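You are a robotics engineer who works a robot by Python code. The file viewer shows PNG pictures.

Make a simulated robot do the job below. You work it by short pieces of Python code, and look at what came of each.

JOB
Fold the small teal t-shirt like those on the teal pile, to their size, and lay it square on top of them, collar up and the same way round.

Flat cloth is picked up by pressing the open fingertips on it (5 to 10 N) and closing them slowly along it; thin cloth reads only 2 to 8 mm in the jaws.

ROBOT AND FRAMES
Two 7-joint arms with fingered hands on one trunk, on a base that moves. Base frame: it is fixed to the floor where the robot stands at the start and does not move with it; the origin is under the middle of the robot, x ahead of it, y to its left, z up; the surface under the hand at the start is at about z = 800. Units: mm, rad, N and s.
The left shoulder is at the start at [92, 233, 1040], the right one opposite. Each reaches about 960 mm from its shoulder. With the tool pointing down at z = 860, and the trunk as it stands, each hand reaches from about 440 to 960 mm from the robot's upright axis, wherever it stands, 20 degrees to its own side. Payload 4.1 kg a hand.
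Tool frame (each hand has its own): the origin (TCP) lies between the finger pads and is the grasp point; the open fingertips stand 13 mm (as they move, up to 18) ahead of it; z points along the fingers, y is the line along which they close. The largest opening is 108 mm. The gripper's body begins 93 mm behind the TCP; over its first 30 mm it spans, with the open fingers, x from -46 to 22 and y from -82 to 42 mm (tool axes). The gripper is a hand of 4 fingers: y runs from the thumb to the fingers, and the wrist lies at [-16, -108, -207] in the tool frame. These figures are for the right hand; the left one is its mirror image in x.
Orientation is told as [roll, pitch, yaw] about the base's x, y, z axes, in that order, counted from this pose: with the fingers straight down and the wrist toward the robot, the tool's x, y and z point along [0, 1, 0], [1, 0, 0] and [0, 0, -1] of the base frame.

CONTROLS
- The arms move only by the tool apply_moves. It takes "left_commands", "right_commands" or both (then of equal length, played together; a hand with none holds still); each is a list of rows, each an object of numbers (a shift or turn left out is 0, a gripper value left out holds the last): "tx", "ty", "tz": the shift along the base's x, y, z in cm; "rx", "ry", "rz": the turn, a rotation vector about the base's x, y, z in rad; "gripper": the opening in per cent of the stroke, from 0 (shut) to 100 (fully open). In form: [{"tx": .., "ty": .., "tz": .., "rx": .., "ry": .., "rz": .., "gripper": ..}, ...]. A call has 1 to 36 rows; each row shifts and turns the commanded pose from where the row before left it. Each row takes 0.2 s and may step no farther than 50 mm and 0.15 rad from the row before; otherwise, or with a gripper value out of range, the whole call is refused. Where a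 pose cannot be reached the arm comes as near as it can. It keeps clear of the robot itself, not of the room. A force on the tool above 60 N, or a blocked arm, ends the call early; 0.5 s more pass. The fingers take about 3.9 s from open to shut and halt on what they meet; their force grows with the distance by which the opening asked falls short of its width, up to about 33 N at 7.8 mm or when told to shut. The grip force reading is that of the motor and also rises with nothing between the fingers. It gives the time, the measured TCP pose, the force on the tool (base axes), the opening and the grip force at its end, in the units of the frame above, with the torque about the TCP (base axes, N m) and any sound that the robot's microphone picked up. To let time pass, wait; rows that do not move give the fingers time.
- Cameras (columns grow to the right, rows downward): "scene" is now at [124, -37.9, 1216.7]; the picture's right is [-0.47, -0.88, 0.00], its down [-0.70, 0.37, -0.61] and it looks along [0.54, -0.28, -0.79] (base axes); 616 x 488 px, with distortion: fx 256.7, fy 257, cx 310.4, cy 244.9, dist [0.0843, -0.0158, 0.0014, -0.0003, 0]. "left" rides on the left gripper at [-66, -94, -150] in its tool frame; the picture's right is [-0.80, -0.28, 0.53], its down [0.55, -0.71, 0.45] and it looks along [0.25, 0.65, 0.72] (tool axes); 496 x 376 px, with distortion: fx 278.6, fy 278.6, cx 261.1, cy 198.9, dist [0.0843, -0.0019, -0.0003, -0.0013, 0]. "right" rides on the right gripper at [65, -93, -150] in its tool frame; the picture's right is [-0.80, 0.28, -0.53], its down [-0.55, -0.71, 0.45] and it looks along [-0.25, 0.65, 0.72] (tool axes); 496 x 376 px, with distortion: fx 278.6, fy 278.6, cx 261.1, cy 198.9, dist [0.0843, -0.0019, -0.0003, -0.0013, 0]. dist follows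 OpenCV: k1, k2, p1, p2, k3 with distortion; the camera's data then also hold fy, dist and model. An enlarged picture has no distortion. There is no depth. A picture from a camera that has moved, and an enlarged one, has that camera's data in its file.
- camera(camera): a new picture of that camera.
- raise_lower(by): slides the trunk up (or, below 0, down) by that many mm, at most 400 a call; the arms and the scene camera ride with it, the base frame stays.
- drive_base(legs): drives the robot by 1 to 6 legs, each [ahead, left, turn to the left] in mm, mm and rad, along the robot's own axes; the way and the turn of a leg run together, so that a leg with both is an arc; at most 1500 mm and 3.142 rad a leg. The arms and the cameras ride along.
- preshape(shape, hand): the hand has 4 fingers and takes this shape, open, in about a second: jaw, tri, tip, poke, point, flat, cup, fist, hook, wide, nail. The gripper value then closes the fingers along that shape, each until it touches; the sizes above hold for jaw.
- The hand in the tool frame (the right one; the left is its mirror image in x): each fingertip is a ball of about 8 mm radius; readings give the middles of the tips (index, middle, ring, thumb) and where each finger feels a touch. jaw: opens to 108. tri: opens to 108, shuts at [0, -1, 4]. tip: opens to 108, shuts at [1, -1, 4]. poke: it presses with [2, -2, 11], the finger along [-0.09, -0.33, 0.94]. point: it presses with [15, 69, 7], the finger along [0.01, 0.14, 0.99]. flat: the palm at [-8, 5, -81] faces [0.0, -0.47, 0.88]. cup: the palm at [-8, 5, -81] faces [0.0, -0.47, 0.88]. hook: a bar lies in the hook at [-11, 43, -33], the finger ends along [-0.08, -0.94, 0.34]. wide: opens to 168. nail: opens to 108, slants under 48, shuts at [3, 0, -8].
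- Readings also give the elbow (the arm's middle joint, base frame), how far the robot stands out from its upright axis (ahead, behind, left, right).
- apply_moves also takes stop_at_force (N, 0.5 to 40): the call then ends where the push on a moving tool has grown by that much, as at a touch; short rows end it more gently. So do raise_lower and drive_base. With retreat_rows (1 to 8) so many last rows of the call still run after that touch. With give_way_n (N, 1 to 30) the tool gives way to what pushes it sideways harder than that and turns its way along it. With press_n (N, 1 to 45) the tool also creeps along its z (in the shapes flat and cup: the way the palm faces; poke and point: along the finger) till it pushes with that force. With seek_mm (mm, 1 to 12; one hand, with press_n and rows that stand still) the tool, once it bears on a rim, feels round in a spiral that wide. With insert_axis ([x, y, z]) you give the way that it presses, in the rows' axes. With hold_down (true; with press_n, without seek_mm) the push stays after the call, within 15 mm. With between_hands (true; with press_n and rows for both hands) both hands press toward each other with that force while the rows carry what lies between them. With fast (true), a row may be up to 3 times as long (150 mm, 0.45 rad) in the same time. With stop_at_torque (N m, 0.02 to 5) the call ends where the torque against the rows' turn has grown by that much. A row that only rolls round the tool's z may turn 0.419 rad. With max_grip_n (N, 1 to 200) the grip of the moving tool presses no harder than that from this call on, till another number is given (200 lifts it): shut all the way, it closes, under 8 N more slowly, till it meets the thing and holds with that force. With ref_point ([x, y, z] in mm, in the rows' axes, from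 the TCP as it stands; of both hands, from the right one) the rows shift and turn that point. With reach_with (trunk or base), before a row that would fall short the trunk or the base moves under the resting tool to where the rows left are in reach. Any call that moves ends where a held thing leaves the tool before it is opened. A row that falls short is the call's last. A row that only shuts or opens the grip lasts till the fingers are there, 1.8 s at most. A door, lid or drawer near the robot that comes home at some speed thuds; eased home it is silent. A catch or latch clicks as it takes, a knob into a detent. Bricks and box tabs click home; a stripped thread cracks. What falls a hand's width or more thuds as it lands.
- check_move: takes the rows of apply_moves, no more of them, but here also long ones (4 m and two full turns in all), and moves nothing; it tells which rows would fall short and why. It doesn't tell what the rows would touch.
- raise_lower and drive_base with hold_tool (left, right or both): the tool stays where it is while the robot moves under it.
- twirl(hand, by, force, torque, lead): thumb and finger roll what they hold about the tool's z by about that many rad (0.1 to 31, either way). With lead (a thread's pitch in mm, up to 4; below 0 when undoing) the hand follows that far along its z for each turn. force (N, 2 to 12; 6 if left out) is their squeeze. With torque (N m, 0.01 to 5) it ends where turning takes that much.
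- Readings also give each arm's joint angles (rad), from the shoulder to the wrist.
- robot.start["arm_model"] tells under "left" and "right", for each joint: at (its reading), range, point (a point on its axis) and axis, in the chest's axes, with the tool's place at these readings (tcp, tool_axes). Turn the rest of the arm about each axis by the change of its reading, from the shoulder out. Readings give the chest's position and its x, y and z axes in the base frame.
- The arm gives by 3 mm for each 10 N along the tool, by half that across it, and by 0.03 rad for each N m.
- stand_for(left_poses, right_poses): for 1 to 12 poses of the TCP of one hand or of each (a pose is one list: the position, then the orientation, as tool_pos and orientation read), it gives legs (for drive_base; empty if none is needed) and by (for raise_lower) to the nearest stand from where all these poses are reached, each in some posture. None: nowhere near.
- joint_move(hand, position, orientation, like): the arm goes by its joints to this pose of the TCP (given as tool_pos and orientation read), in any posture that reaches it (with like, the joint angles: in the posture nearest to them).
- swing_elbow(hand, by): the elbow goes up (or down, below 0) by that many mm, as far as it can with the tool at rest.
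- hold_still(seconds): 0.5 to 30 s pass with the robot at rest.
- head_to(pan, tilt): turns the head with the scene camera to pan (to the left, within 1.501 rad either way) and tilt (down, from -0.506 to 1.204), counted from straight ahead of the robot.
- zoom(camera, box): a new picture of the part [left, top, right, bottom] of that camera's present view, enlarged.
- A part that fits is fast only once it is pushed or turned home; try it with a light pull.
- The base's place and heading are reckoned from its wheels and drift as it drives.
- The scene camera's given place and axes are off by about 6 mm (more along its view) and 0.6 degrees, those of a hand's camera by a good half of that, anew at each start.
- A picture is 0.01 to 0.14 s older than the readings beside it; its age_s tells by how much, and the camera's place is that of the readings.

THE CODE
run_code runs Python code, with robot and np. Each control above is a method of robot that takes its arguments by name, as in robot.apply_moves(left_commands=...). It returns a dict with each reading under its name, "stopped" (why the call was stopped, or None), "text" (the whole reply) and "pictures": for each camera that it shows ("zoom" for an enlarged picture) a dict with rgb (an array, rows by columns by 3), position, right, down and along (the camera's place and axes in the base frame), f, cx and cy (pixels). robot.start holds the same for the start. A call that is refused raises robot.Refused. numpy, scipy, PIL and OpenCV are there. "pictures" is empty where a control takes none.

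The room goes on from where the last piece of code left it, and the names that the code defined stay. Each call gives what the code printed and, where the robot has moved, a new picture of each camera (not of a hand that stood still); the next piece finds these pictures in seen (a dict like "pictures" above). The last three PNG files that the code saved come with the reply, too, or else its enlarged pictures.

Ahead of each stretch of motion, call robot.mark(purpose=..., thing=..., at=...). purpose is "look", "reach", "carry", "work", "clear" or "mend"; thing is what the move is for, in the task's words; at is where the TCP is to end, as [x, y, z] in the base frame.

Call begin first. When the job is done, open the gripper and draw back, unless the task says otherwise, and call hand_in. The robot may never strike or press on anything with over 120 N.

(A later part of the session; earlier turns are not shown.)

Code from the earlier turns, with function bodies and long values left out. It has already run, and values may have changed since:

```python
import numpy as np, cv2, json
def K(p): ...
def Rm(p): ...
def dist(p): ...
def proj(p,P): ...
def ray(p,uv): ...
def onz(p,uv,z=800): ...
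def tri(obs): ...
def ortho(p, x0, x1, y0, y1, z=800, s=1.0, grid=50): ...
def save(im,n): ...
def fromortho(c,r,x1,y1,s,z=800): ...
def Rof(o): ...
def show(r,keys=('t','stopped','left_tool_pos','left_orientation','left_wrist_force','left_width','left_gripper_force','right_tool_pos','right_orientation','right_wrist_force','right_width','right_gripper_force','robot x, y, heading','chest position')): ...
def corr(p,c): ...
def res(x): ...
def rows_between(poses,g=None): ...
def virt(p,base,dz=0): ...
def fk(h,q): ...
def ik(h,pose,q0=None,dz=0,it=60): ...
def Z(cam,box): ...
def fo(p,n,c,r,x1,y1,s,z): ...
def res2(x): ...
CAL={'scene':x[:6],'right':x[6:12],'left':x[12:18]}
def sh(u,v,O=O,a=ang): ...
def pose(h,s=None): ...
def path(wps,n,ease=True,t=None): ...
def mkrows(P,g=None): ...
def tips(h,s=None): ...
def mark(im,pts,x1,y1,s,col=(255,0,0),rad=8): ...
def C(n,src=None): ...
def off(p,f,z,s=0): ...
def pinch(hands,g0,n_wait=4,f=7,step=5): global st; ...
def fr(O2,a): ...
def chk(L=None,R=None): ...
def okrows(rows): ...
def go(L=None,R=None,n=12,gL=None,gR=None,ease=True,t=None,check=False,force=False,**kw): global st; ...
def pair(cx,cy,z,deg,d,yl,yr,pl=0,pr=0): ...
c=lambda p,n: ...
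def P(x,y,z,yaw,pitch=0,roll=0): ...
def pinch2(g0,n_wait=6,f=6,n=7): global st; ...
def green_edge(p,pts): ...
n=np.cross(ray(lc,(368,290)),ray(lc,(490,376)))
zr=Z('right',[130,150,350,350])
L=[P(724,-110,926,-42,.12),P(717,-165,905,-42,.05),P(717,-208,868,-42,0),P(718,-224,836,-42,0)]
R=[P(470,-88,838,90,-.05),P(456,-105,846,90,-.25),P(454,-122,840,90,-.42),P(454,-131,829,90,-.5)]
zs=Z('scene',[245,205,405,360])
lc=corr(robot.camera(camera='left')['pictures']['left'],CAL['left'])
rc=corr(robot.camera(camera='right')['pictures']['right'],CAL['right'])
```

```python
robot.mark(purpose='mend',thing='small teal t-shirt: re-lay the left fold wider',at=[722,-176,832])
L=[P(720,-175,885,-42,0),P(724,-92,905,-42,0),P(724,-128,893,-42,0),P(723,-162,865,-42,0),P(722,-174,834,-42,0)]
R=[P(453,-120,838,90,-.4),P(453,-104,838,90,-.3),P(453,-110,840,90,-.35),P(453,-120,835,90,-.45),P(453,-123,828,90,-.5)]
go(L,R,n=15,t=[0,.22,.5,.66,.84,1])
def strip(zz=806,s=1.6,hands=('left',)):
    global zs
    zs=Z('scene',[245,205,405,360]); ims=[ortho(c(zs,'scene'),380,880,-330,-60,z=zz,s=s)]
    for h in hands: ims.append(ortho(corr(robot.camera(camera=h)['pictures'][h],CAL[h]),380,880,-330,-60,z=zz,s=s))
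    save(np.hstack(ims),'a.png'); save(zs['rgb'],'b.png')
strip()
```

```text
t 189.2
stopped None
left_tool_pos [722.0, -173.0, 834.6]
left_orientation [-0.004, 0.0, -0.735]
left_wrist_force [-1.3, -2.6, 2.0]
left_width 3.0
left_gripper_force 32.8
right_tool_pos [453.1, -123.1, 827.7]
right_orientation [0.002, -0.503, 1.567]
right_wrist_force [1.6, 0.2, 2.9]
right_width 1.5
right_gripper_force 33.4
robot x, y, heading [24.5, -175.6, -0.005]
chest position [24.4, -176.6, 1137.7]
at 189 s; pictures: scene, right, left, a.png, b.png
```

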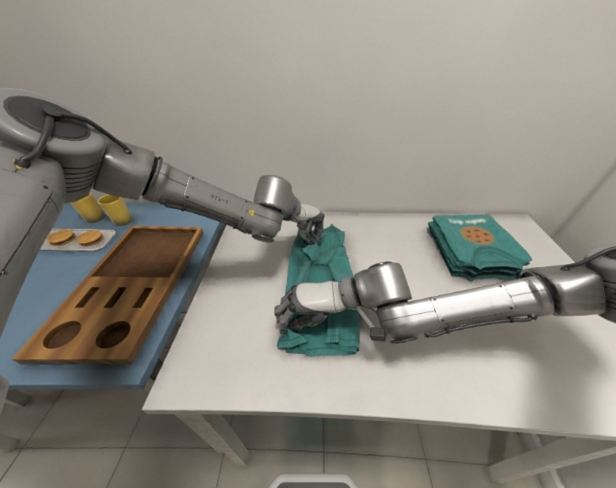

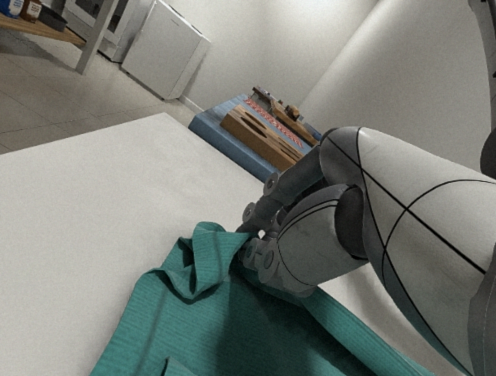

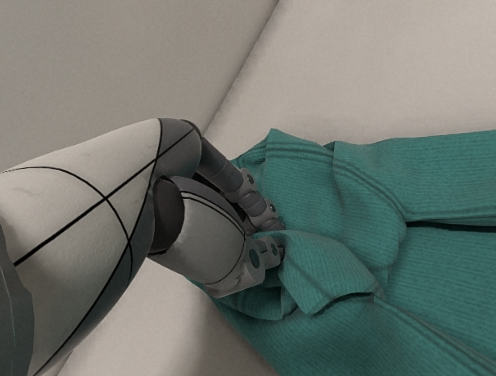

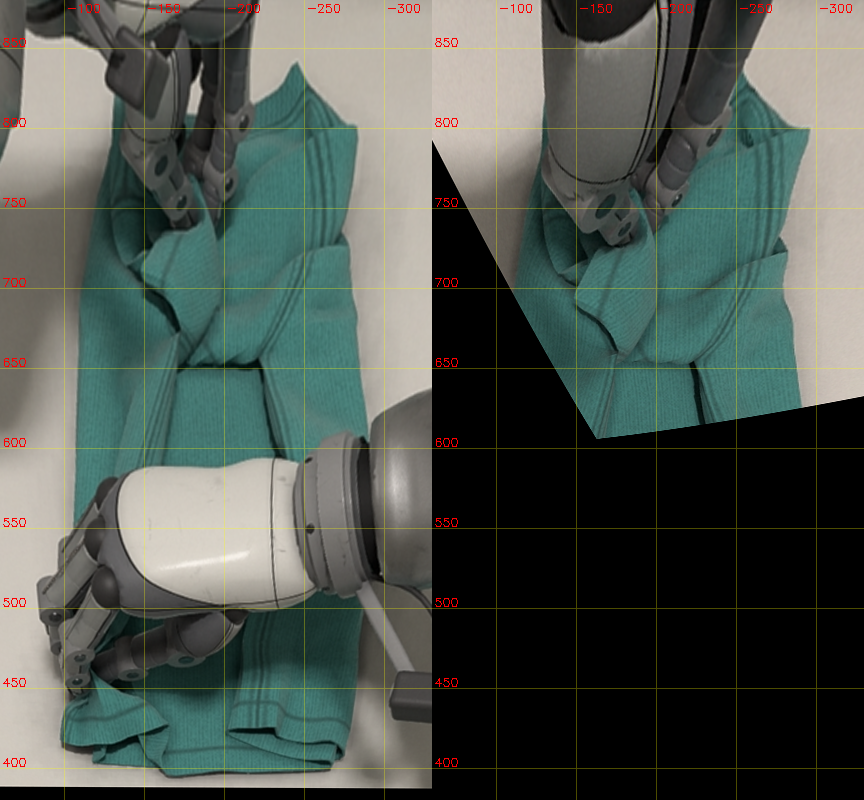

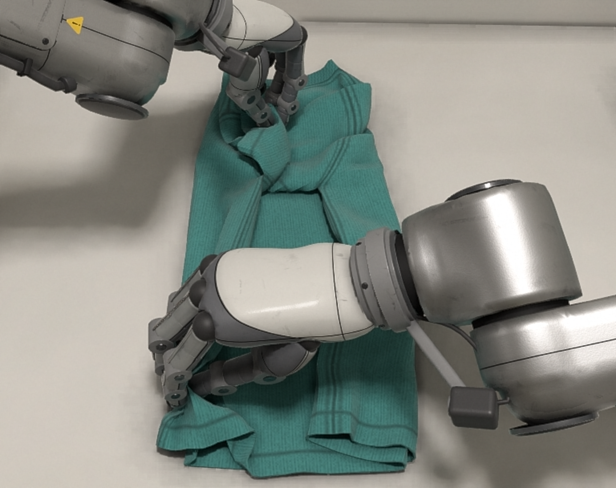

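```python
L=[P(726,-120,872,-35,0),P(730,-58,848,-25,0),P(730,-50,838,-20,0),P(728,-75,862,-20,0),P(727,-112,872,-20,0),P(726,-148,856,-20,0),P(725,-162,833,-20,0)]
go(L,None,n=18,t=[0,.17,.36,.44,.56,.7,.86,1])
strip()
```

```text
t 193.3
stopped None
left_tool_pos [724.5, -162.0, 832.7]
left_orientation [0.005, 0.0, -0.349]
left_wrist_force [0.4, -2.0, 3.3]
left_width 2.1
left_gripper_force 32.9
right_tool_pos [453.0, -123.1, 827.8]
right_orientation [0.002, -0.503, 1.567]
right_wrist_force [1.5, -0.6, 2.1]
right_width 1.5
right_gripper_force 33.2
robot x, y, heading [24.5, -175.6, -0.005]
chest position [24.4, -176.6, 1138.2]
at 193 s; pictures: scene, left, a.png, b.png
```

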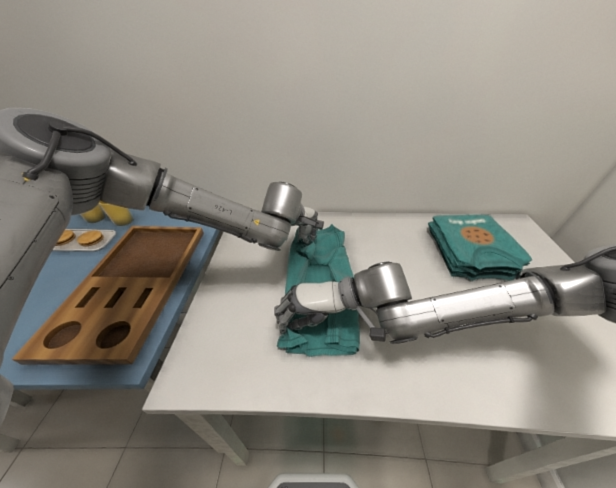

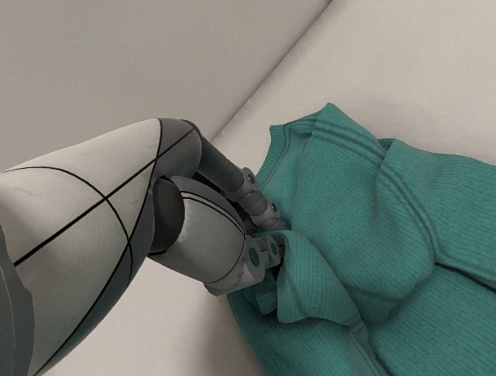

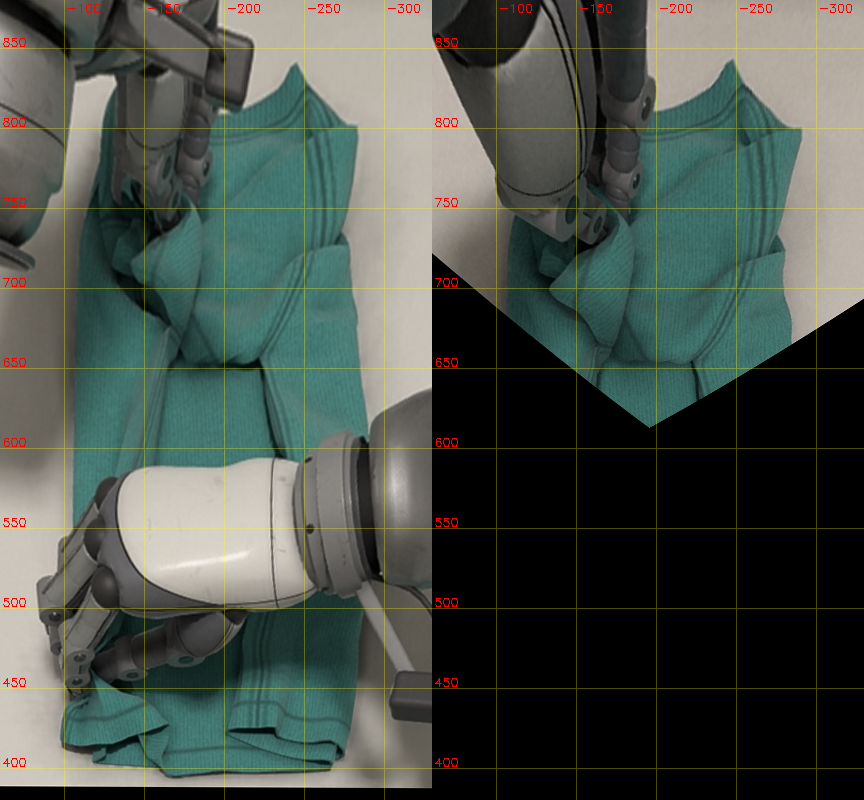

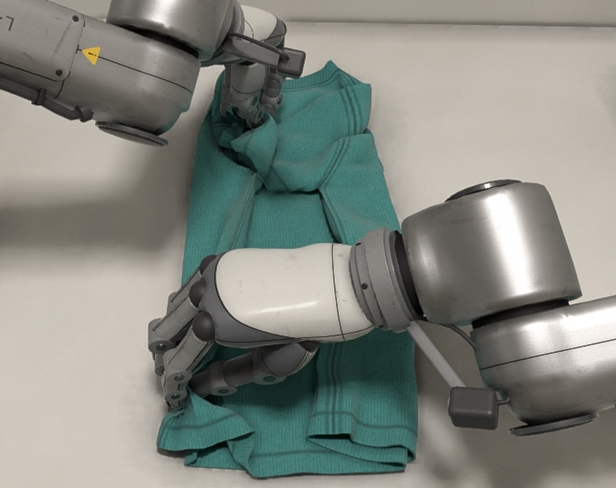

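```python
robot.mark(purpose='clear',thing='small teal t-shirt: left flap',at=[520,0,930])
st=robot.apply_moves(left_commands=[{'gripper':15,'tz':-0.3},{'gripper':30}],right_commands=[{'gripper':15},{'gripper':28}])
L=[P(725,-165,868,-20),P(715,-140,905,-30),P(640,-50,930,-55),P(540,10,930,-75)]
R=[P(453,-155,825,90,-.5),P(453,-188,834,90,-.45),P(465,-290,900,85,-.2),P(500,-390,930,78,0)]
go(L,R,n=13,gL=36,gR=28,t=[0,.18,.36,.68,1])
strip(hands=('left','right'))
```

```text
t 198.6
stopped None
left_tool_pos [540.1, 10.2, 930.4]
left_orientation [0.003, 0.0, -1.314]
left_wrist_force [2.7, -1.6, -0.6]
left_width 39.3
left_gripper_force 0.0
right_tool_pos [499.7, -389.4, 929.9]
right_orientation [-0.004, 0.0, 1.361]
right_wrist_force [0.4, 2.0, -1.2]
right_width 29.4
right_gripper_force 0.1
robot x, y, heading [24.5, -175.6, -0.005]
chest position [23.4, -176.3, 1138.1]
at 199 s; pictures: scene, right, left, a.png, b.png
```

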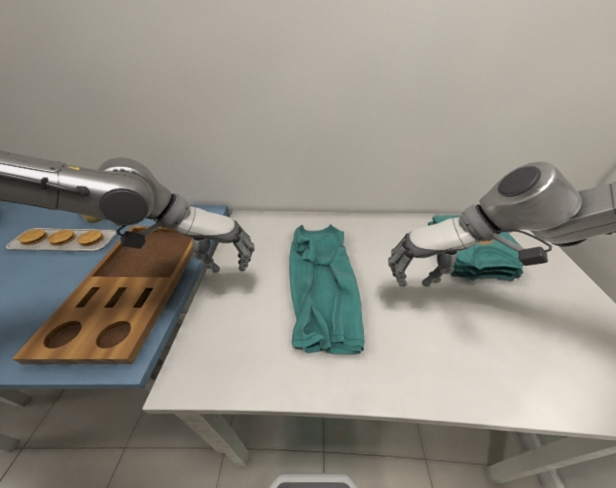

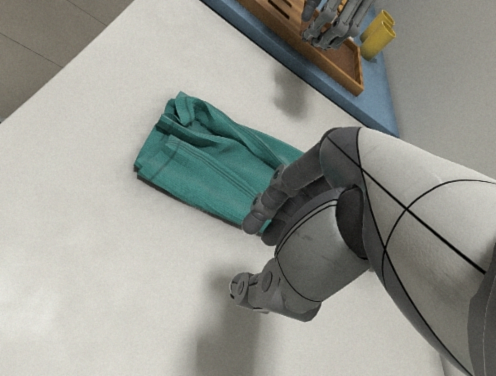

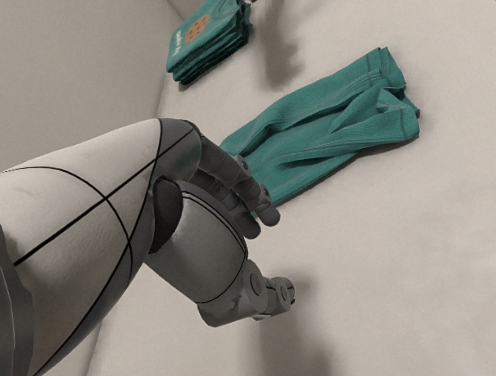

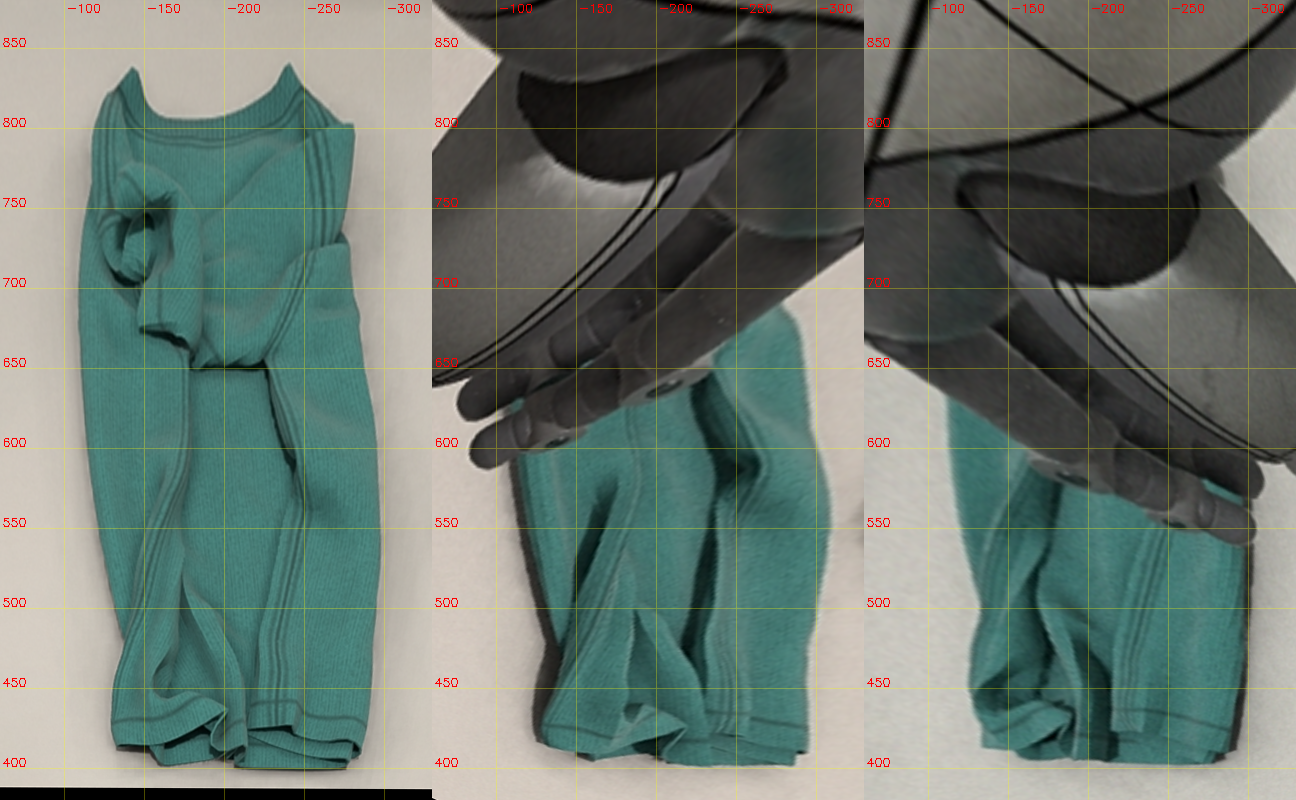

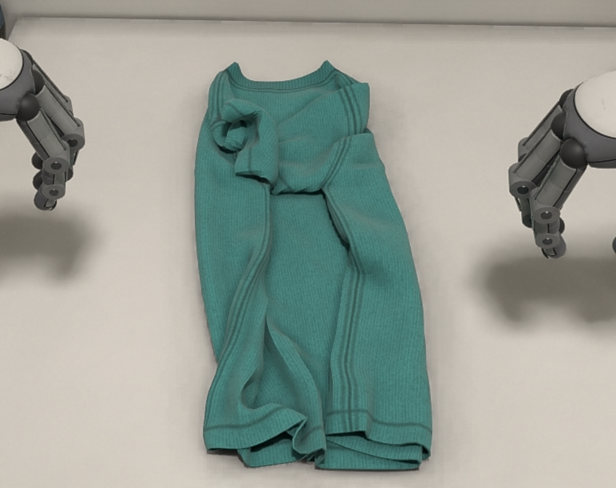

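```python
P8=dict(seen); z8=zs
z1_=Z('scene',[282,215,352,272]); z2_=Z('scene',[285,300,370,365]); z3_=Z('left',[320,40,430,160]); z4_=Z('right',[125,80,245,200])
save(cv2.resize(z1_['rgb'],None,fx=1.8,fy=1.8,interpolation=cv2.INTER_CUBIC),'a.png'); save(cv2.resize(z2_['rgb'],None,fx=1.6,fy=1.6,interpolation=cv2.INTER_CUBIC),'b.png'); save(np.hstack([z3_['rgb'],z4_['rgb']]),'c.png')
```

```text
at 199 s; pictures: a.png, b.png, c.png
```

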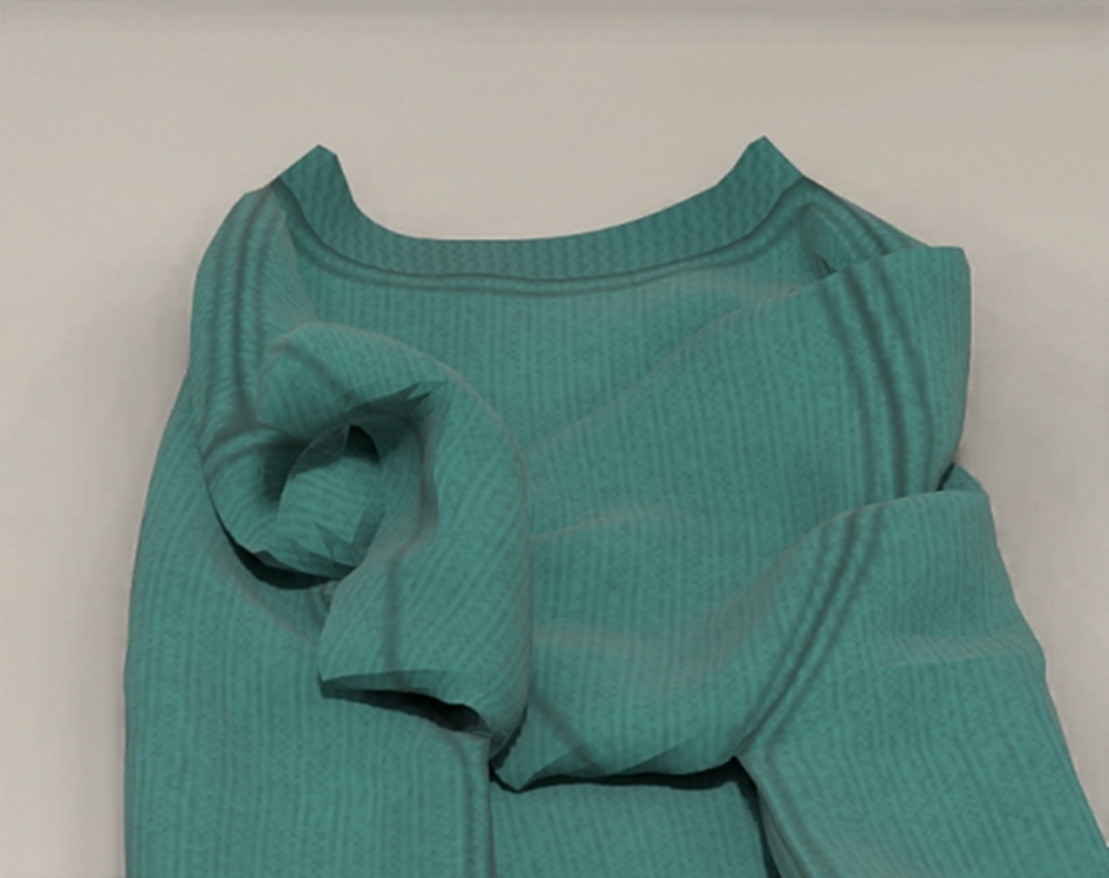

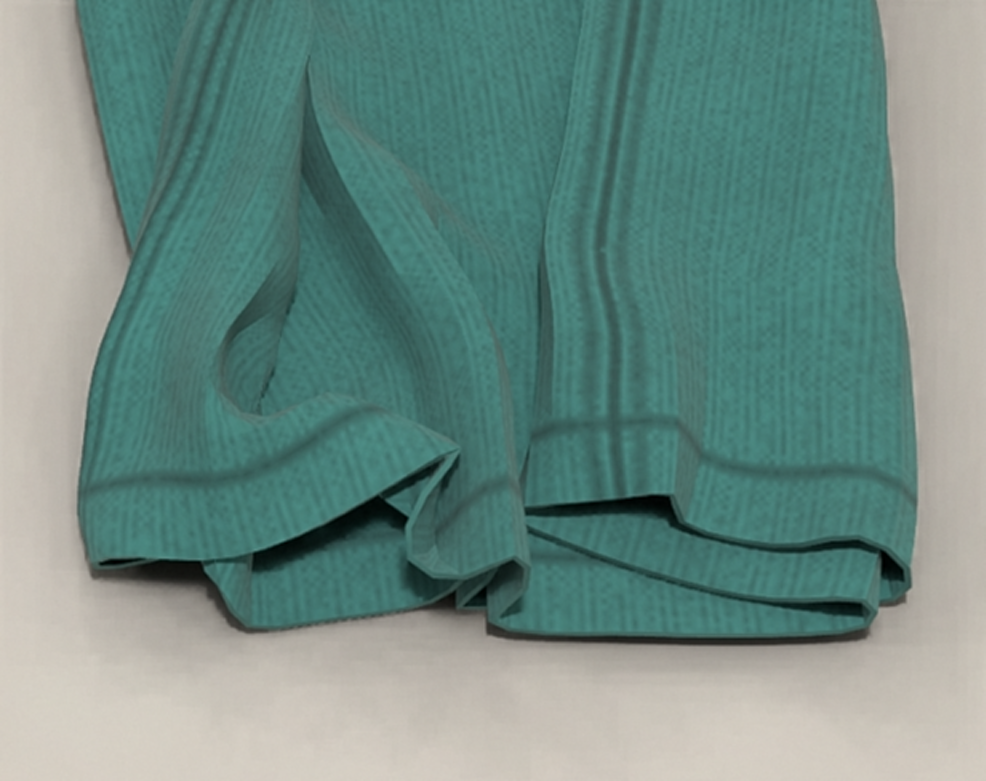

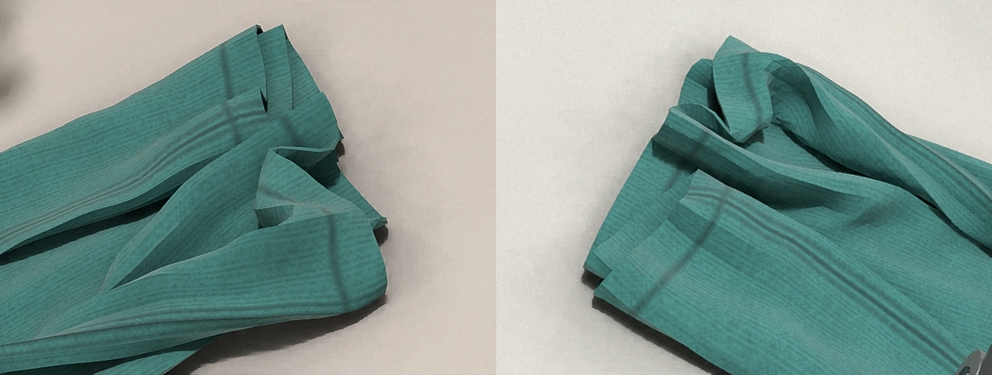

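```python
print('seam corner',tri([(c(z2_,'scene'),np.array([92,563])/1.6),(c(z3_,'left'),np.array([385.,298])),(c(z4_,'right'),np.array([233.,37]))]))
print('seam stitch',tri([(c(z2_,'scene'),np.array([80,493])/1.6),(c(z3_,'left'),np.array([350.,310]))]))
print('wave peak',tri([(c(z2_,'scene'),np.array([458,452])/1.6),(c(z3_,'left'),np.array([272.,148]))]))
print('right flap corner',tri([(c(z2_,'scene'),np.array([672,494])/1.6),(c(z3_,'left'),np.array([261.,90])),(c(z4_,'right'),np.array([184.,203]))]))
print('right hem fold',tri([(c(z2_,'scene'),np.array([868,627])/1.6),(c(z4_,'right'),np.array([88.,266]))]))
for z_ in (815,825,835,845): print(z_,[np.round(onz(c(z1_,'scene'),np.array(q)/1.8,z_)[:2]).tolist() for q in ((322,680),(445,385),(262,415),(310,325),(525,500),(235,430))])
```

```text
seam corner (array([ 414.94367052, -131.19818065,  802.16758068]), [array([-3.7,  3. ]), array([-0.2, -3.2]), array([1.8, 2.3])])
seam stitch (array([ 427.28881474, -129.11283856,  805.37823917]), [array([-1.7,  2.7]), array([-2.9, -0.7])])
wave peak (array([ 427.51628142, -201.21016699,  821.51792486]), [array([-0.6,  1.2]), array([-1.1, -0.2])])
right flap corner (array([ 422.18036197, -241.65840595,  815.15704154]), [array([0.3, 1.4]), array([-3.6,  1.6]), array([-2.4, -2. ])])
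right hem fold (array([ 403.06568435, -276.92523193,  803.15900118]), [array([-1. , -1.8]), array([-1.8,  0.2])])
815 [[667.0, -147.0], [749.0, -170.0], [741.0, -134.0], [768.0, -143.0], [716.0, -186.0], [736.0, -128.0]]
825 [[658.0, -148.0], [738.0, -170.0], [730.0, -134.0], [756.0, -143.0], [705.0, -186.0], [725.0, -129.0]]
835 [[648.0, -148.0], [727.0, -170.0], [719.0, -135.0], [745.0, -144.0], [695.0, -185.0], [715.0, -130.0]]
845 [[639.0, -149.0], [716.0, -170.0], [708.0, -136.0], [734.0, -144.0], [685.0, -185.0], [704.0, -131.0]]
at 199 s; pictures: none, as the robot has not moved
```

```python
robot.mark(purpose='mend',thing='small teal t-shirt: take the left hem corner and left cuff to redo the left fold',at=[442,-138,814])
st=robot.drive_base(legs=[[-95,0,0]]); show(st)
L=[P(448,-70,900,-35),P(443,-130,862,-5),P(442,-137,846,0)]
R=[P(600,-300,930,50),P(725,-185,900,25),P(742,-158,872,20)]
go(L,R,n=14,gL=32,gR=36,t=[0,.5,.85,1])
lc=corr(robot.camera(camera='left')['pictures']['left'],CAL['left']); zr=Z('right',[120,150,350,376]); zs=Z('scene',[285,195,365,265])
save(mark(ortho(lc,380,540,-230,-80,z=808,s=4),tips('left'),540,-80,4),'a.png'); save(cv2.resize(zr['rgb'],None,fx=1.8,fy=1.8,interpolation=cv2.INTER_CUBIC),'b.png'); save(zs['rgb'],'c.png')
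```

```text
t 200.3
stopped None
left_tool_pos [445.9, 11.1, 929.6]
left_orientation [0.0, 0.002, -1.313]
left_wrist_force [-0.7, -0.4, 0.4]
left_width 39.3
left_gripper_force 0.0
right_tool_pos [405.8, -389.1, 929.1]
right_orientation [-0.004, 0.002, 1.363]
right_wrist_force [-1.2, 1.2, -0.1]
right_width 29.4
right_gripper_force 0.0
robot x, y, heading [-78.2, -176.7, -0.003]
chest position [-71.3, -175.7, 1138.1]
Traceback (most recent call last):
  File "code77", line 6, in <module>
    go(L,R,n=14,gL=32,gR=36,t=[0,.5,.85,1])
    ~~^^^^^^^^^^^^^^^^^^^^^^^^^^^^^^^^^^^^^
  File "code32", line 12, in go
    if 'fall short' in txt and not force: raise RuntimeError(txt)
                                          ^^^^^^^^^^^^^^^^^^^^^^^
RuntimeError: right hand would fall short: row 15 (row 15: joint 3, 7 at its end (1 is at the shoulder); short by 6.0 mm and 0.035 rad; another posture of the arm reaches the last pose; with reach_with the robot looks for a place from which the rows are in reach)
at 200 s; pictures: scene, right, left
```

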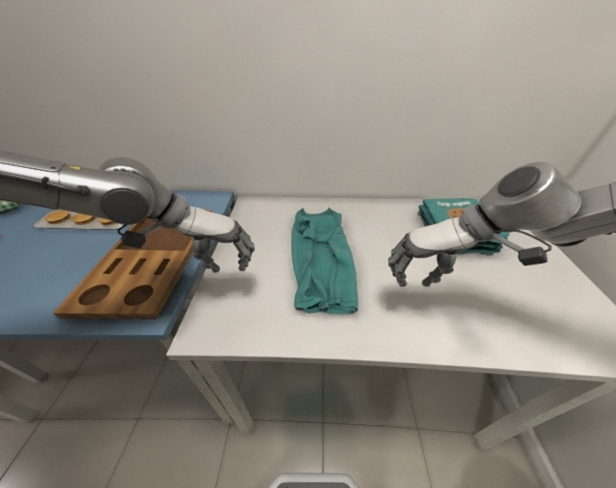

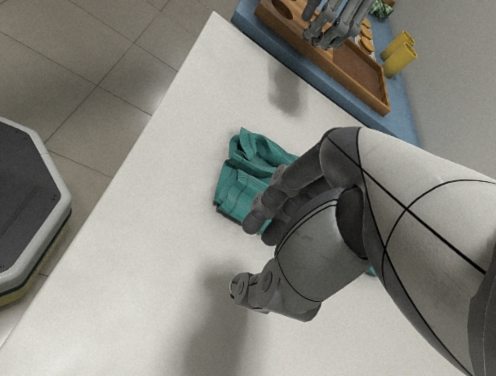

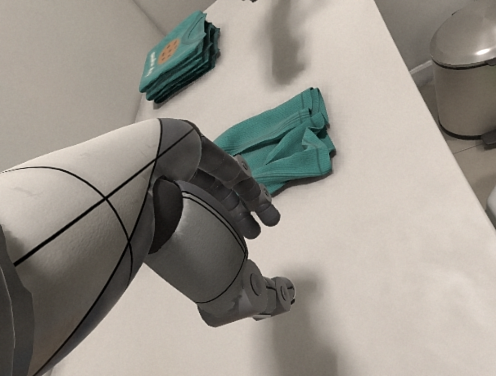

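```python
print(st['left_joint angles'],st['left_elbow']); print(st['right_joint angles'],st['right_elbow'])
lc=C('left')
for uv in ((440,124),(470,137),(495,139),(492,218)): print(uv,np.round(onz(lc,uv,0)))
CH=np.array(st['chest position'])+[4,0,-5]
for h,p in (('right',P(742,-158,872,20)),('right',P(742,20,850,20)),('left',P(442,-137,815,0)),('left',P(430,-40,815,0))):
    q,e,mg,el=ik(h,p); print(h,np.round(q,2),round(e,4),round(mg,2),np.round(el))
```

```text
[1.88, 1.34, -2.018, 2.274, 1.916, -0.426, -0.326] [229.0, 340.0, 1310.0]
[2.079, 1.342, -2.569, 2.121, -0.293, 0.361, 1.606] [206.0, -691.0, 1339.0]
(440, 124) [ 128. -763.    0.]
(470, 137) [  74. -652.    0.]
(495, 139) [  21. -607.    0.]
(492, 218) [ 147. -334.    0.]
right [ 1.27  0.37 -1.1   1.18  0.86 -1.09  0.75] 0.0 0.77 [ 391. -438. 1054.]
right [ 1.62 -0.09 -1.79  0.54  1.53 -0.73  0.8 ] 0.0374 0.31 [ 340. -201. 1097.]
left [ 1.26  0.72 -1.65  2.31  0.52 -1.58  1.98] 0.0 0.2 [ 364.  214. 1077.]
left [ 1.02  0.97 -1.5   2.44  0.4  -1.54  1.78] 0.0 0.07 [ 292.  314. 1050.]
at 200 s; pictures: none, as the robot has not moved
```

```python
Lf=[P(600,-40,930,-50),P(725,-135,900,-25),P(742,-155,872,-20),P(742,-155,830,-20),P(735,-100,900,-20),P(735,20,840,-20),P(735,-105,930,-20),P(730,-235,835,-20)]
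Rf=[P(430,-280,915,45),P(443,-145,862,5),P(442,-133,846,0),P(442,-133,815,0),P(435,-90,850,0),P(428,-40,822,0,0,.3),P(428,-108,865,0),P(428,-165,825,0,0,-.4)]
chk(Lf,Rf)
for h,tg in (('right',Rf[1]),('left',Lf[1])):
    q1=ik(h,tg)[0]; q0=np.array(st[h+'_joint angles']); print(h,np.round(q1,2))
    print(np.round([fk(h,q0+(q1-q0)*s_)[0]+CH for s_ in np.linspace(0,1,6)]).tolist())
```

```text
right hand would fall short: row 2, 3, 4, 5, 6, 7, 8 (row 2: joint 6, 7 at its end (1 is at the shoulder); short by 126.0 mm and 0.611 rad; another posture of the arm reaches the last pose; with reach_with the robot looks for a place from which the rows are in reach)
right [ 1.46  0.6  -1.64  2.27  0.69 -1.53  2.01]
[[408.0, -386.0, 928.0], [467.0, -306.0, 928.0], [501.0, -239.0, 919.0], [507.0, -190.0, 902.0], [487.0, -159.0, 880.0], [443.0, -145.0, 862.0]]
left [ 1.32  0.59 -1.22  1.39  1.03 -1.02  0.72]
[[447.0, 14.0, 929.0], [520.0, -11.0, 929.0], [586.0, -47.0, 930.0], [643.0, -86.0, 930.0], [690.0, -118.0, 922.0], [725.0, -135.0, 900.0]]
at 200 s; pictures: scene
```

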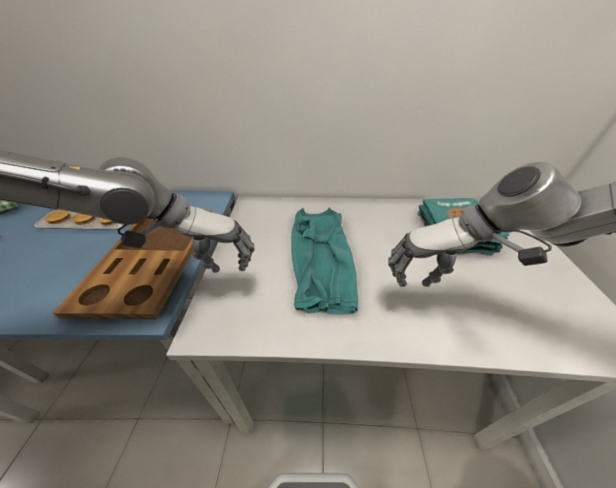

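```python
tg=P(443,-140,875,2); q1=ik('right',tg)[0]
st=robot.joint_move(hand='right',position=tg[:3].tolist(),orientation=tg[3:].tolist(),like=q1.tolist()); show(st); print(st['right_joint angles'])
L=[P(600,-40,930,-50),P(722,-130,900,-27),P(738,-150,878,-22)]
R=[P(442,-136,862,1),P(442,-134,850,0),P(442,-133,846,0)]
go(L,R,n=12,gL=36,gR=32,t=[0,.5,.87,1])
rc=corr(robot.camera(camera='right')['pictures']['right'],CAL['right']); zl=Z('left',[160,150,400,376]); zs=Z('scene',[275,180,355,250])
save(mark(ortho(rc,380,540,-230,-80,z=808,s=4),tips('right'),540,-80,4),'a.png'); save(cv2.resize(zl['rgb'],None,fx=1.8,fy=1.8,interpolation=cv2.INTER_CUBIC),'b.png'); save(zs['rgb'],'c.png')
```

```text
t 203.0
stopped None
left_tool_pos [445.5, 12.1, 931.0]
left_orientation [0.002, 0.0, -1.313]
left_wrist_force [-0.5, -2.3, -0.1]
left_width 39.3
left_gripper_force 0.1
right_tool_pos [443.6, -138.0, 876.3]
right_orientation [-0.002, -0.002, 0.03]
right_wrist_force [3.0, 0.4, 0.7]
right_width 29.4
right_gripper_force 0.1
robot x, y, heading [-78.0, -176.7, -0.003]
chest position [-71.1, -174.1, 1140.1]
[1.569, 0.576, -1.703, 2.262, 0.766, -1.51, 2.121]
t 206.8
stopped None
left_tool_pos [738.2, -152.2, 876.4]
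left_orientation [-0.003, 0.0, -0.384]
left_wrist_force [-1.3, -1.9, 0.0]
left_width 39.3
left_gripper_force 0.0
right_tool_pos [441.7, -134.6, 844.7]
right_orientation [0.003, 0.0, 0.003]
right_wrist_force [1.2, 0.5, 0.7]
right_width 32.7
right_gripper_force 0.0
robot x, y, heading [-78.0, -176.7, -0.003]
chest position [-69.9, -175.4, 1138.5]
at 207 s; pictures: scene, right, left, a.png, b.png, c.png
```

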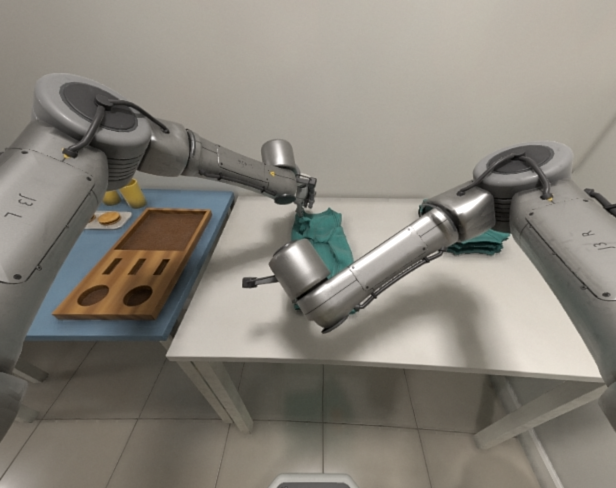

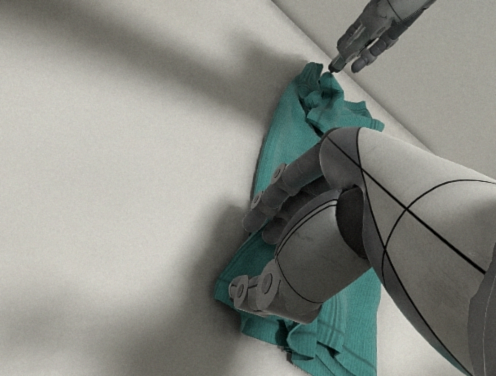

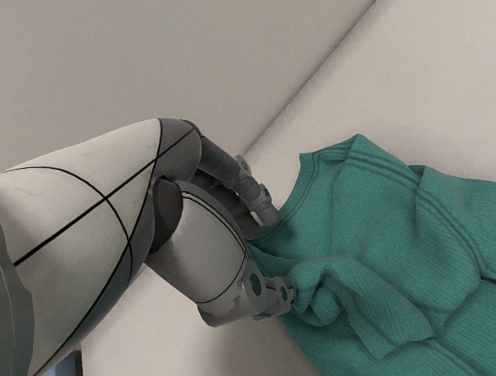

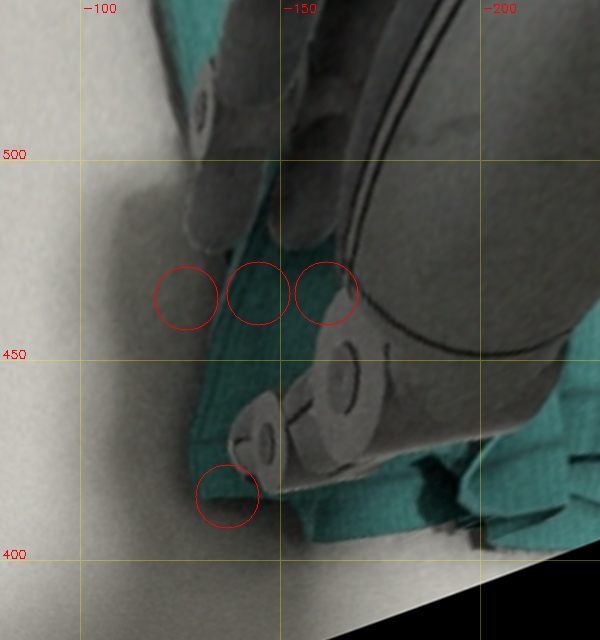

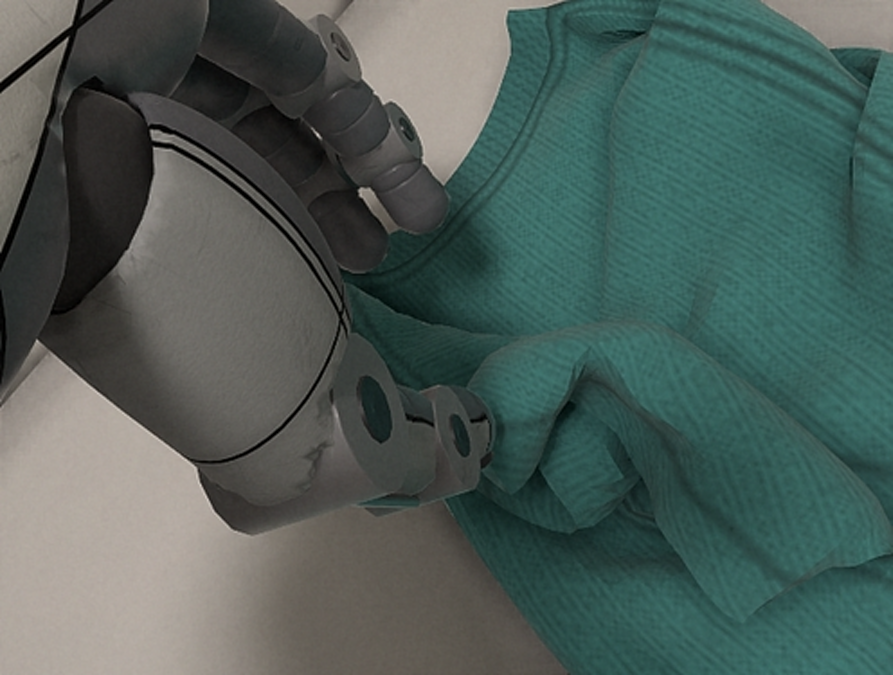

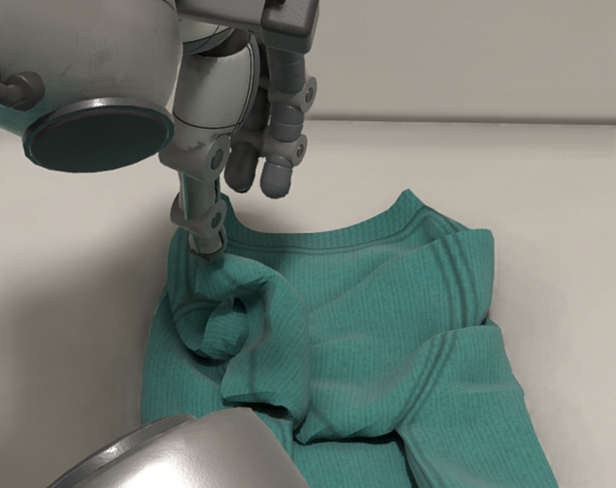

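```python
zr=Z('right',[275,50,375,135])
sc=c(zs,'scene'); lc=c(zl,'left')
for k,(a,b) in dict(notch=((272,280),(584,364)),tipL=((198,290),(511,493)),under=((223,401),(745,619)),inner=((228,357),(577,528))).items():
    print(k,tri([(sc,np.array(a,float)),(lc,np.array(b)/1.8)]))
save(cv2.resize(zr['rgb'],None,fx=1.8,fy=1.8,interpolation=cv2.INTER_CUBIC),'a.png'); print(np.round(tips('left')))
```

```text
notch (array([ 711.52906697, -168.74629548,  848.16162231]), [array([-1.9, -0.2]), array([ 1.5, -1.6])])
tipL (array([ 706.94553444, -136.12459103,  845.978214  ]), [array([0.4, 0.1]), array([-0.4,  0.3])])
under (array([ 664.54417831, -148.04862504,  816.11164904]), [array([1.4, 0.2]), array([-1.2,  1.2])])
inner (array([ 701.37883256, -142.43089648,  813.46135076]), [array([-14.2,  -4.4]), array([13.1, -9.2])])
[[ 760. -171.  873.]
 [ 766. -153.  873.]
 [ 774. -137.  875.]
 [ 713. -140.  874.]]
at 207 s; pictures: a.png
```

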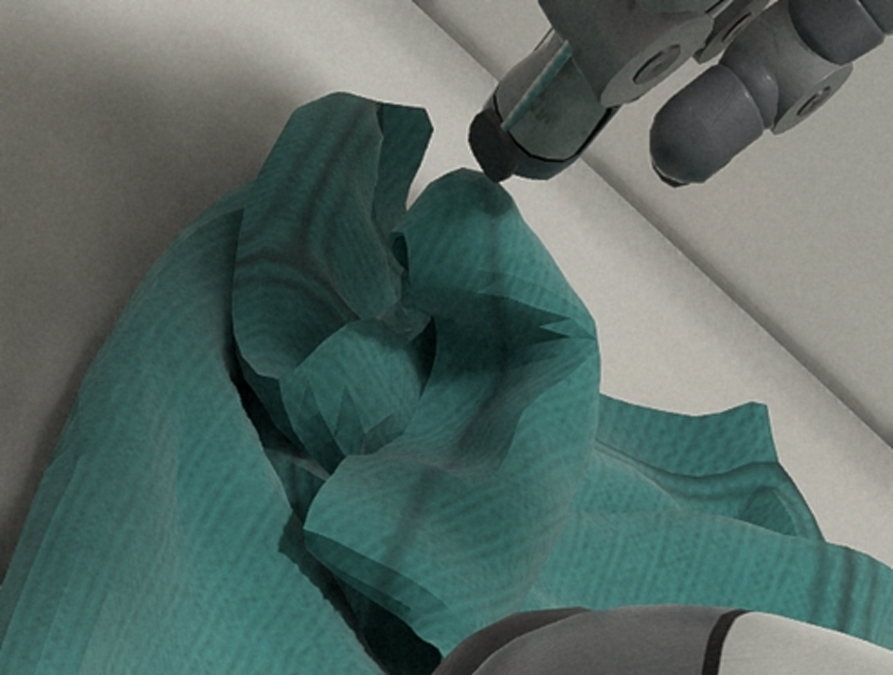

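```python
go([P(720,-151,862,-12),P(717,-152,839,-10)],[P(443,-135,835,-6,-.02),P(444,-136,821,-8,-.04)],n=5)
st=robot.apply_moves(left_commands=[{'gripper':24},{'gripper':12},{'gripper':0},{'gripper':0}]); print(st['left_width'],st['left_gripper_force'],st['stopped'])
pinch2({'right':32},f=6.5)
zr=Z('right',[140,150,340,350]); zl=Z('left',[190,170,420,376])
```

```text
t 208.9
stopped None
left_tool_pos [717.4, -151.8, 839.3]
left_orientation [0.002, 0.005, -0.175]
left_wrist_force [0.1, -2.0, 0.2]
left_width 39.3
left_gripper_force 0.1
right_tool_pos [443.5, -136.7, 821.0]
right_orientation [0.0, -0.033, -0.136]
right_wrist_force [0.7, 3.0, 1.5]
right_width 32.7
right_gripper_force 0.0
robot x, y, heading [-78.0, -176.7, -0.003]
chest position [-70.0, -175.4, 1138.7]
7.8 32.7 None
t 215.7
stopped None
left_tool_pos [716.9, -151.7, 839.7]
left_orientation [0.002, 0.005, -0.175]
left_wrist_force [0.2, -2.1, 0.5]
left_width 1.5
left_gripper_force 32.9
right_tool_pos [443.9, -136.3, 813.8]
right_orientation [-0.002, -0.04, -0.134]
right_wrist_force [0.0, 1.5, 7.7]
right_width 6.0
right_gripper_force 33.1
robot x, y, heading [-78.1, -176.7, -0.003]
chest position [-70.8, -175.4, 1138.7]
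right [[9.4, 12.5, 4.5], [-9.8, 10.9, 2.8], [-27.3, 7.3, 0.7], [2.8, 0.7, -1.1]]
at 216 s; pictures: scene, right, left, 291_zoom.png, 292_zoom.png
```

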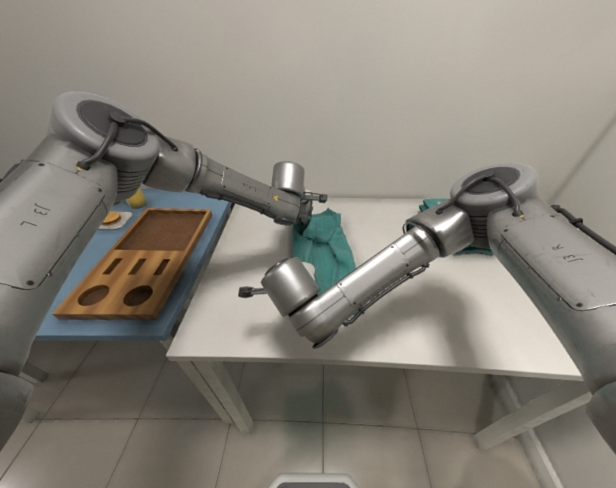

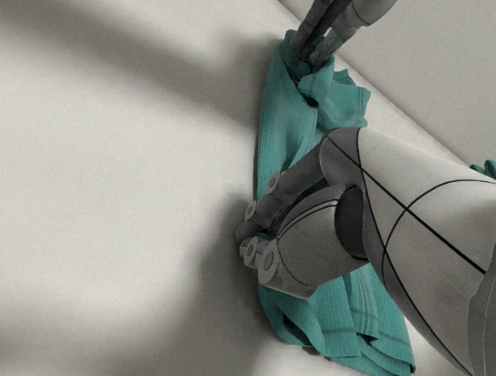

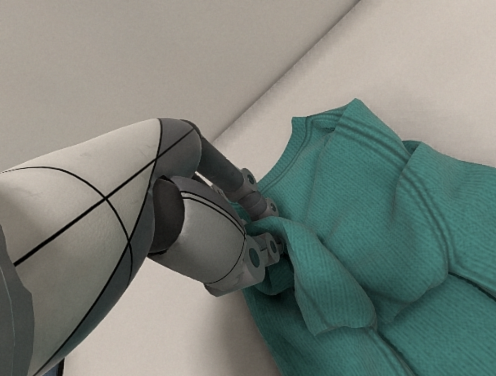

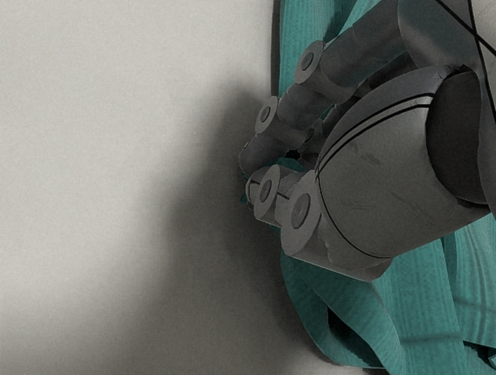

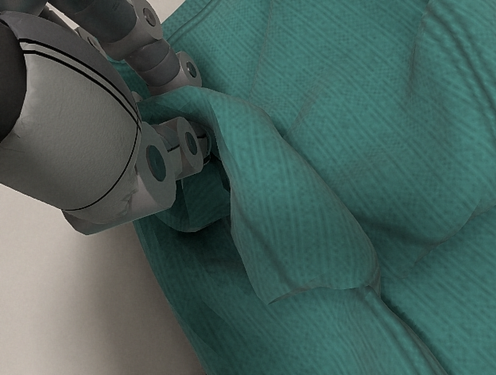

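```python
robot.mark(purpose='mend',thing='small teal t-shirt: open the left side flat',at=[720,-30,828])
L=[P(718,-112,872,-10),P(720,-55,852,-10),P(720,-30,828,-10)]
R=[P(440,-108,848,-5),P(438,-65,838,0),P(438,-48,823,0)]
go(L,R,n=11,t=[0,.4,.78,1])
def wide(hands=('left','right'),zz=805,s=1.4,box=[245,185,405,325]):
    global zs
    zs=Z('scene',box); ims=[ortho(c(zs,'scene'),370,880,-320,50,z=zz,s=s)]
    for h in hands: ims.append(ortho(corr(robot.camera(camera=h)['pictures'][h],CAL[h]),370,880,-320,50,z=zz,s=s))
    save(np.hstack(ims),'a.png'); save(zs['rgb'],'b.png')
wide()
```

```text
t 219.2
stopped None
left_tool_pos [719.6, -30.0, 827.3]
left_orientation [0.002, -0.004, -0.174]
left_wrist_force [-1.6, -2.6, 1.2]
left_width 1.5
left_gripper_force 32.4
right_tool_pos [438.2, -48.6, 820.6]
right_orientation [0.002, 0.007, -0.007]
right_wrist_force [0.6, -0.3, 1.9]
right_width 3.6
right_gripper_force 32.9
robot x, y, heading [-78.0, -176.7, -0.003]
chest position [-70.0, -174.4, 1138.0]
at 219 s; pictures: scene, right, left, a.png, b.png
```

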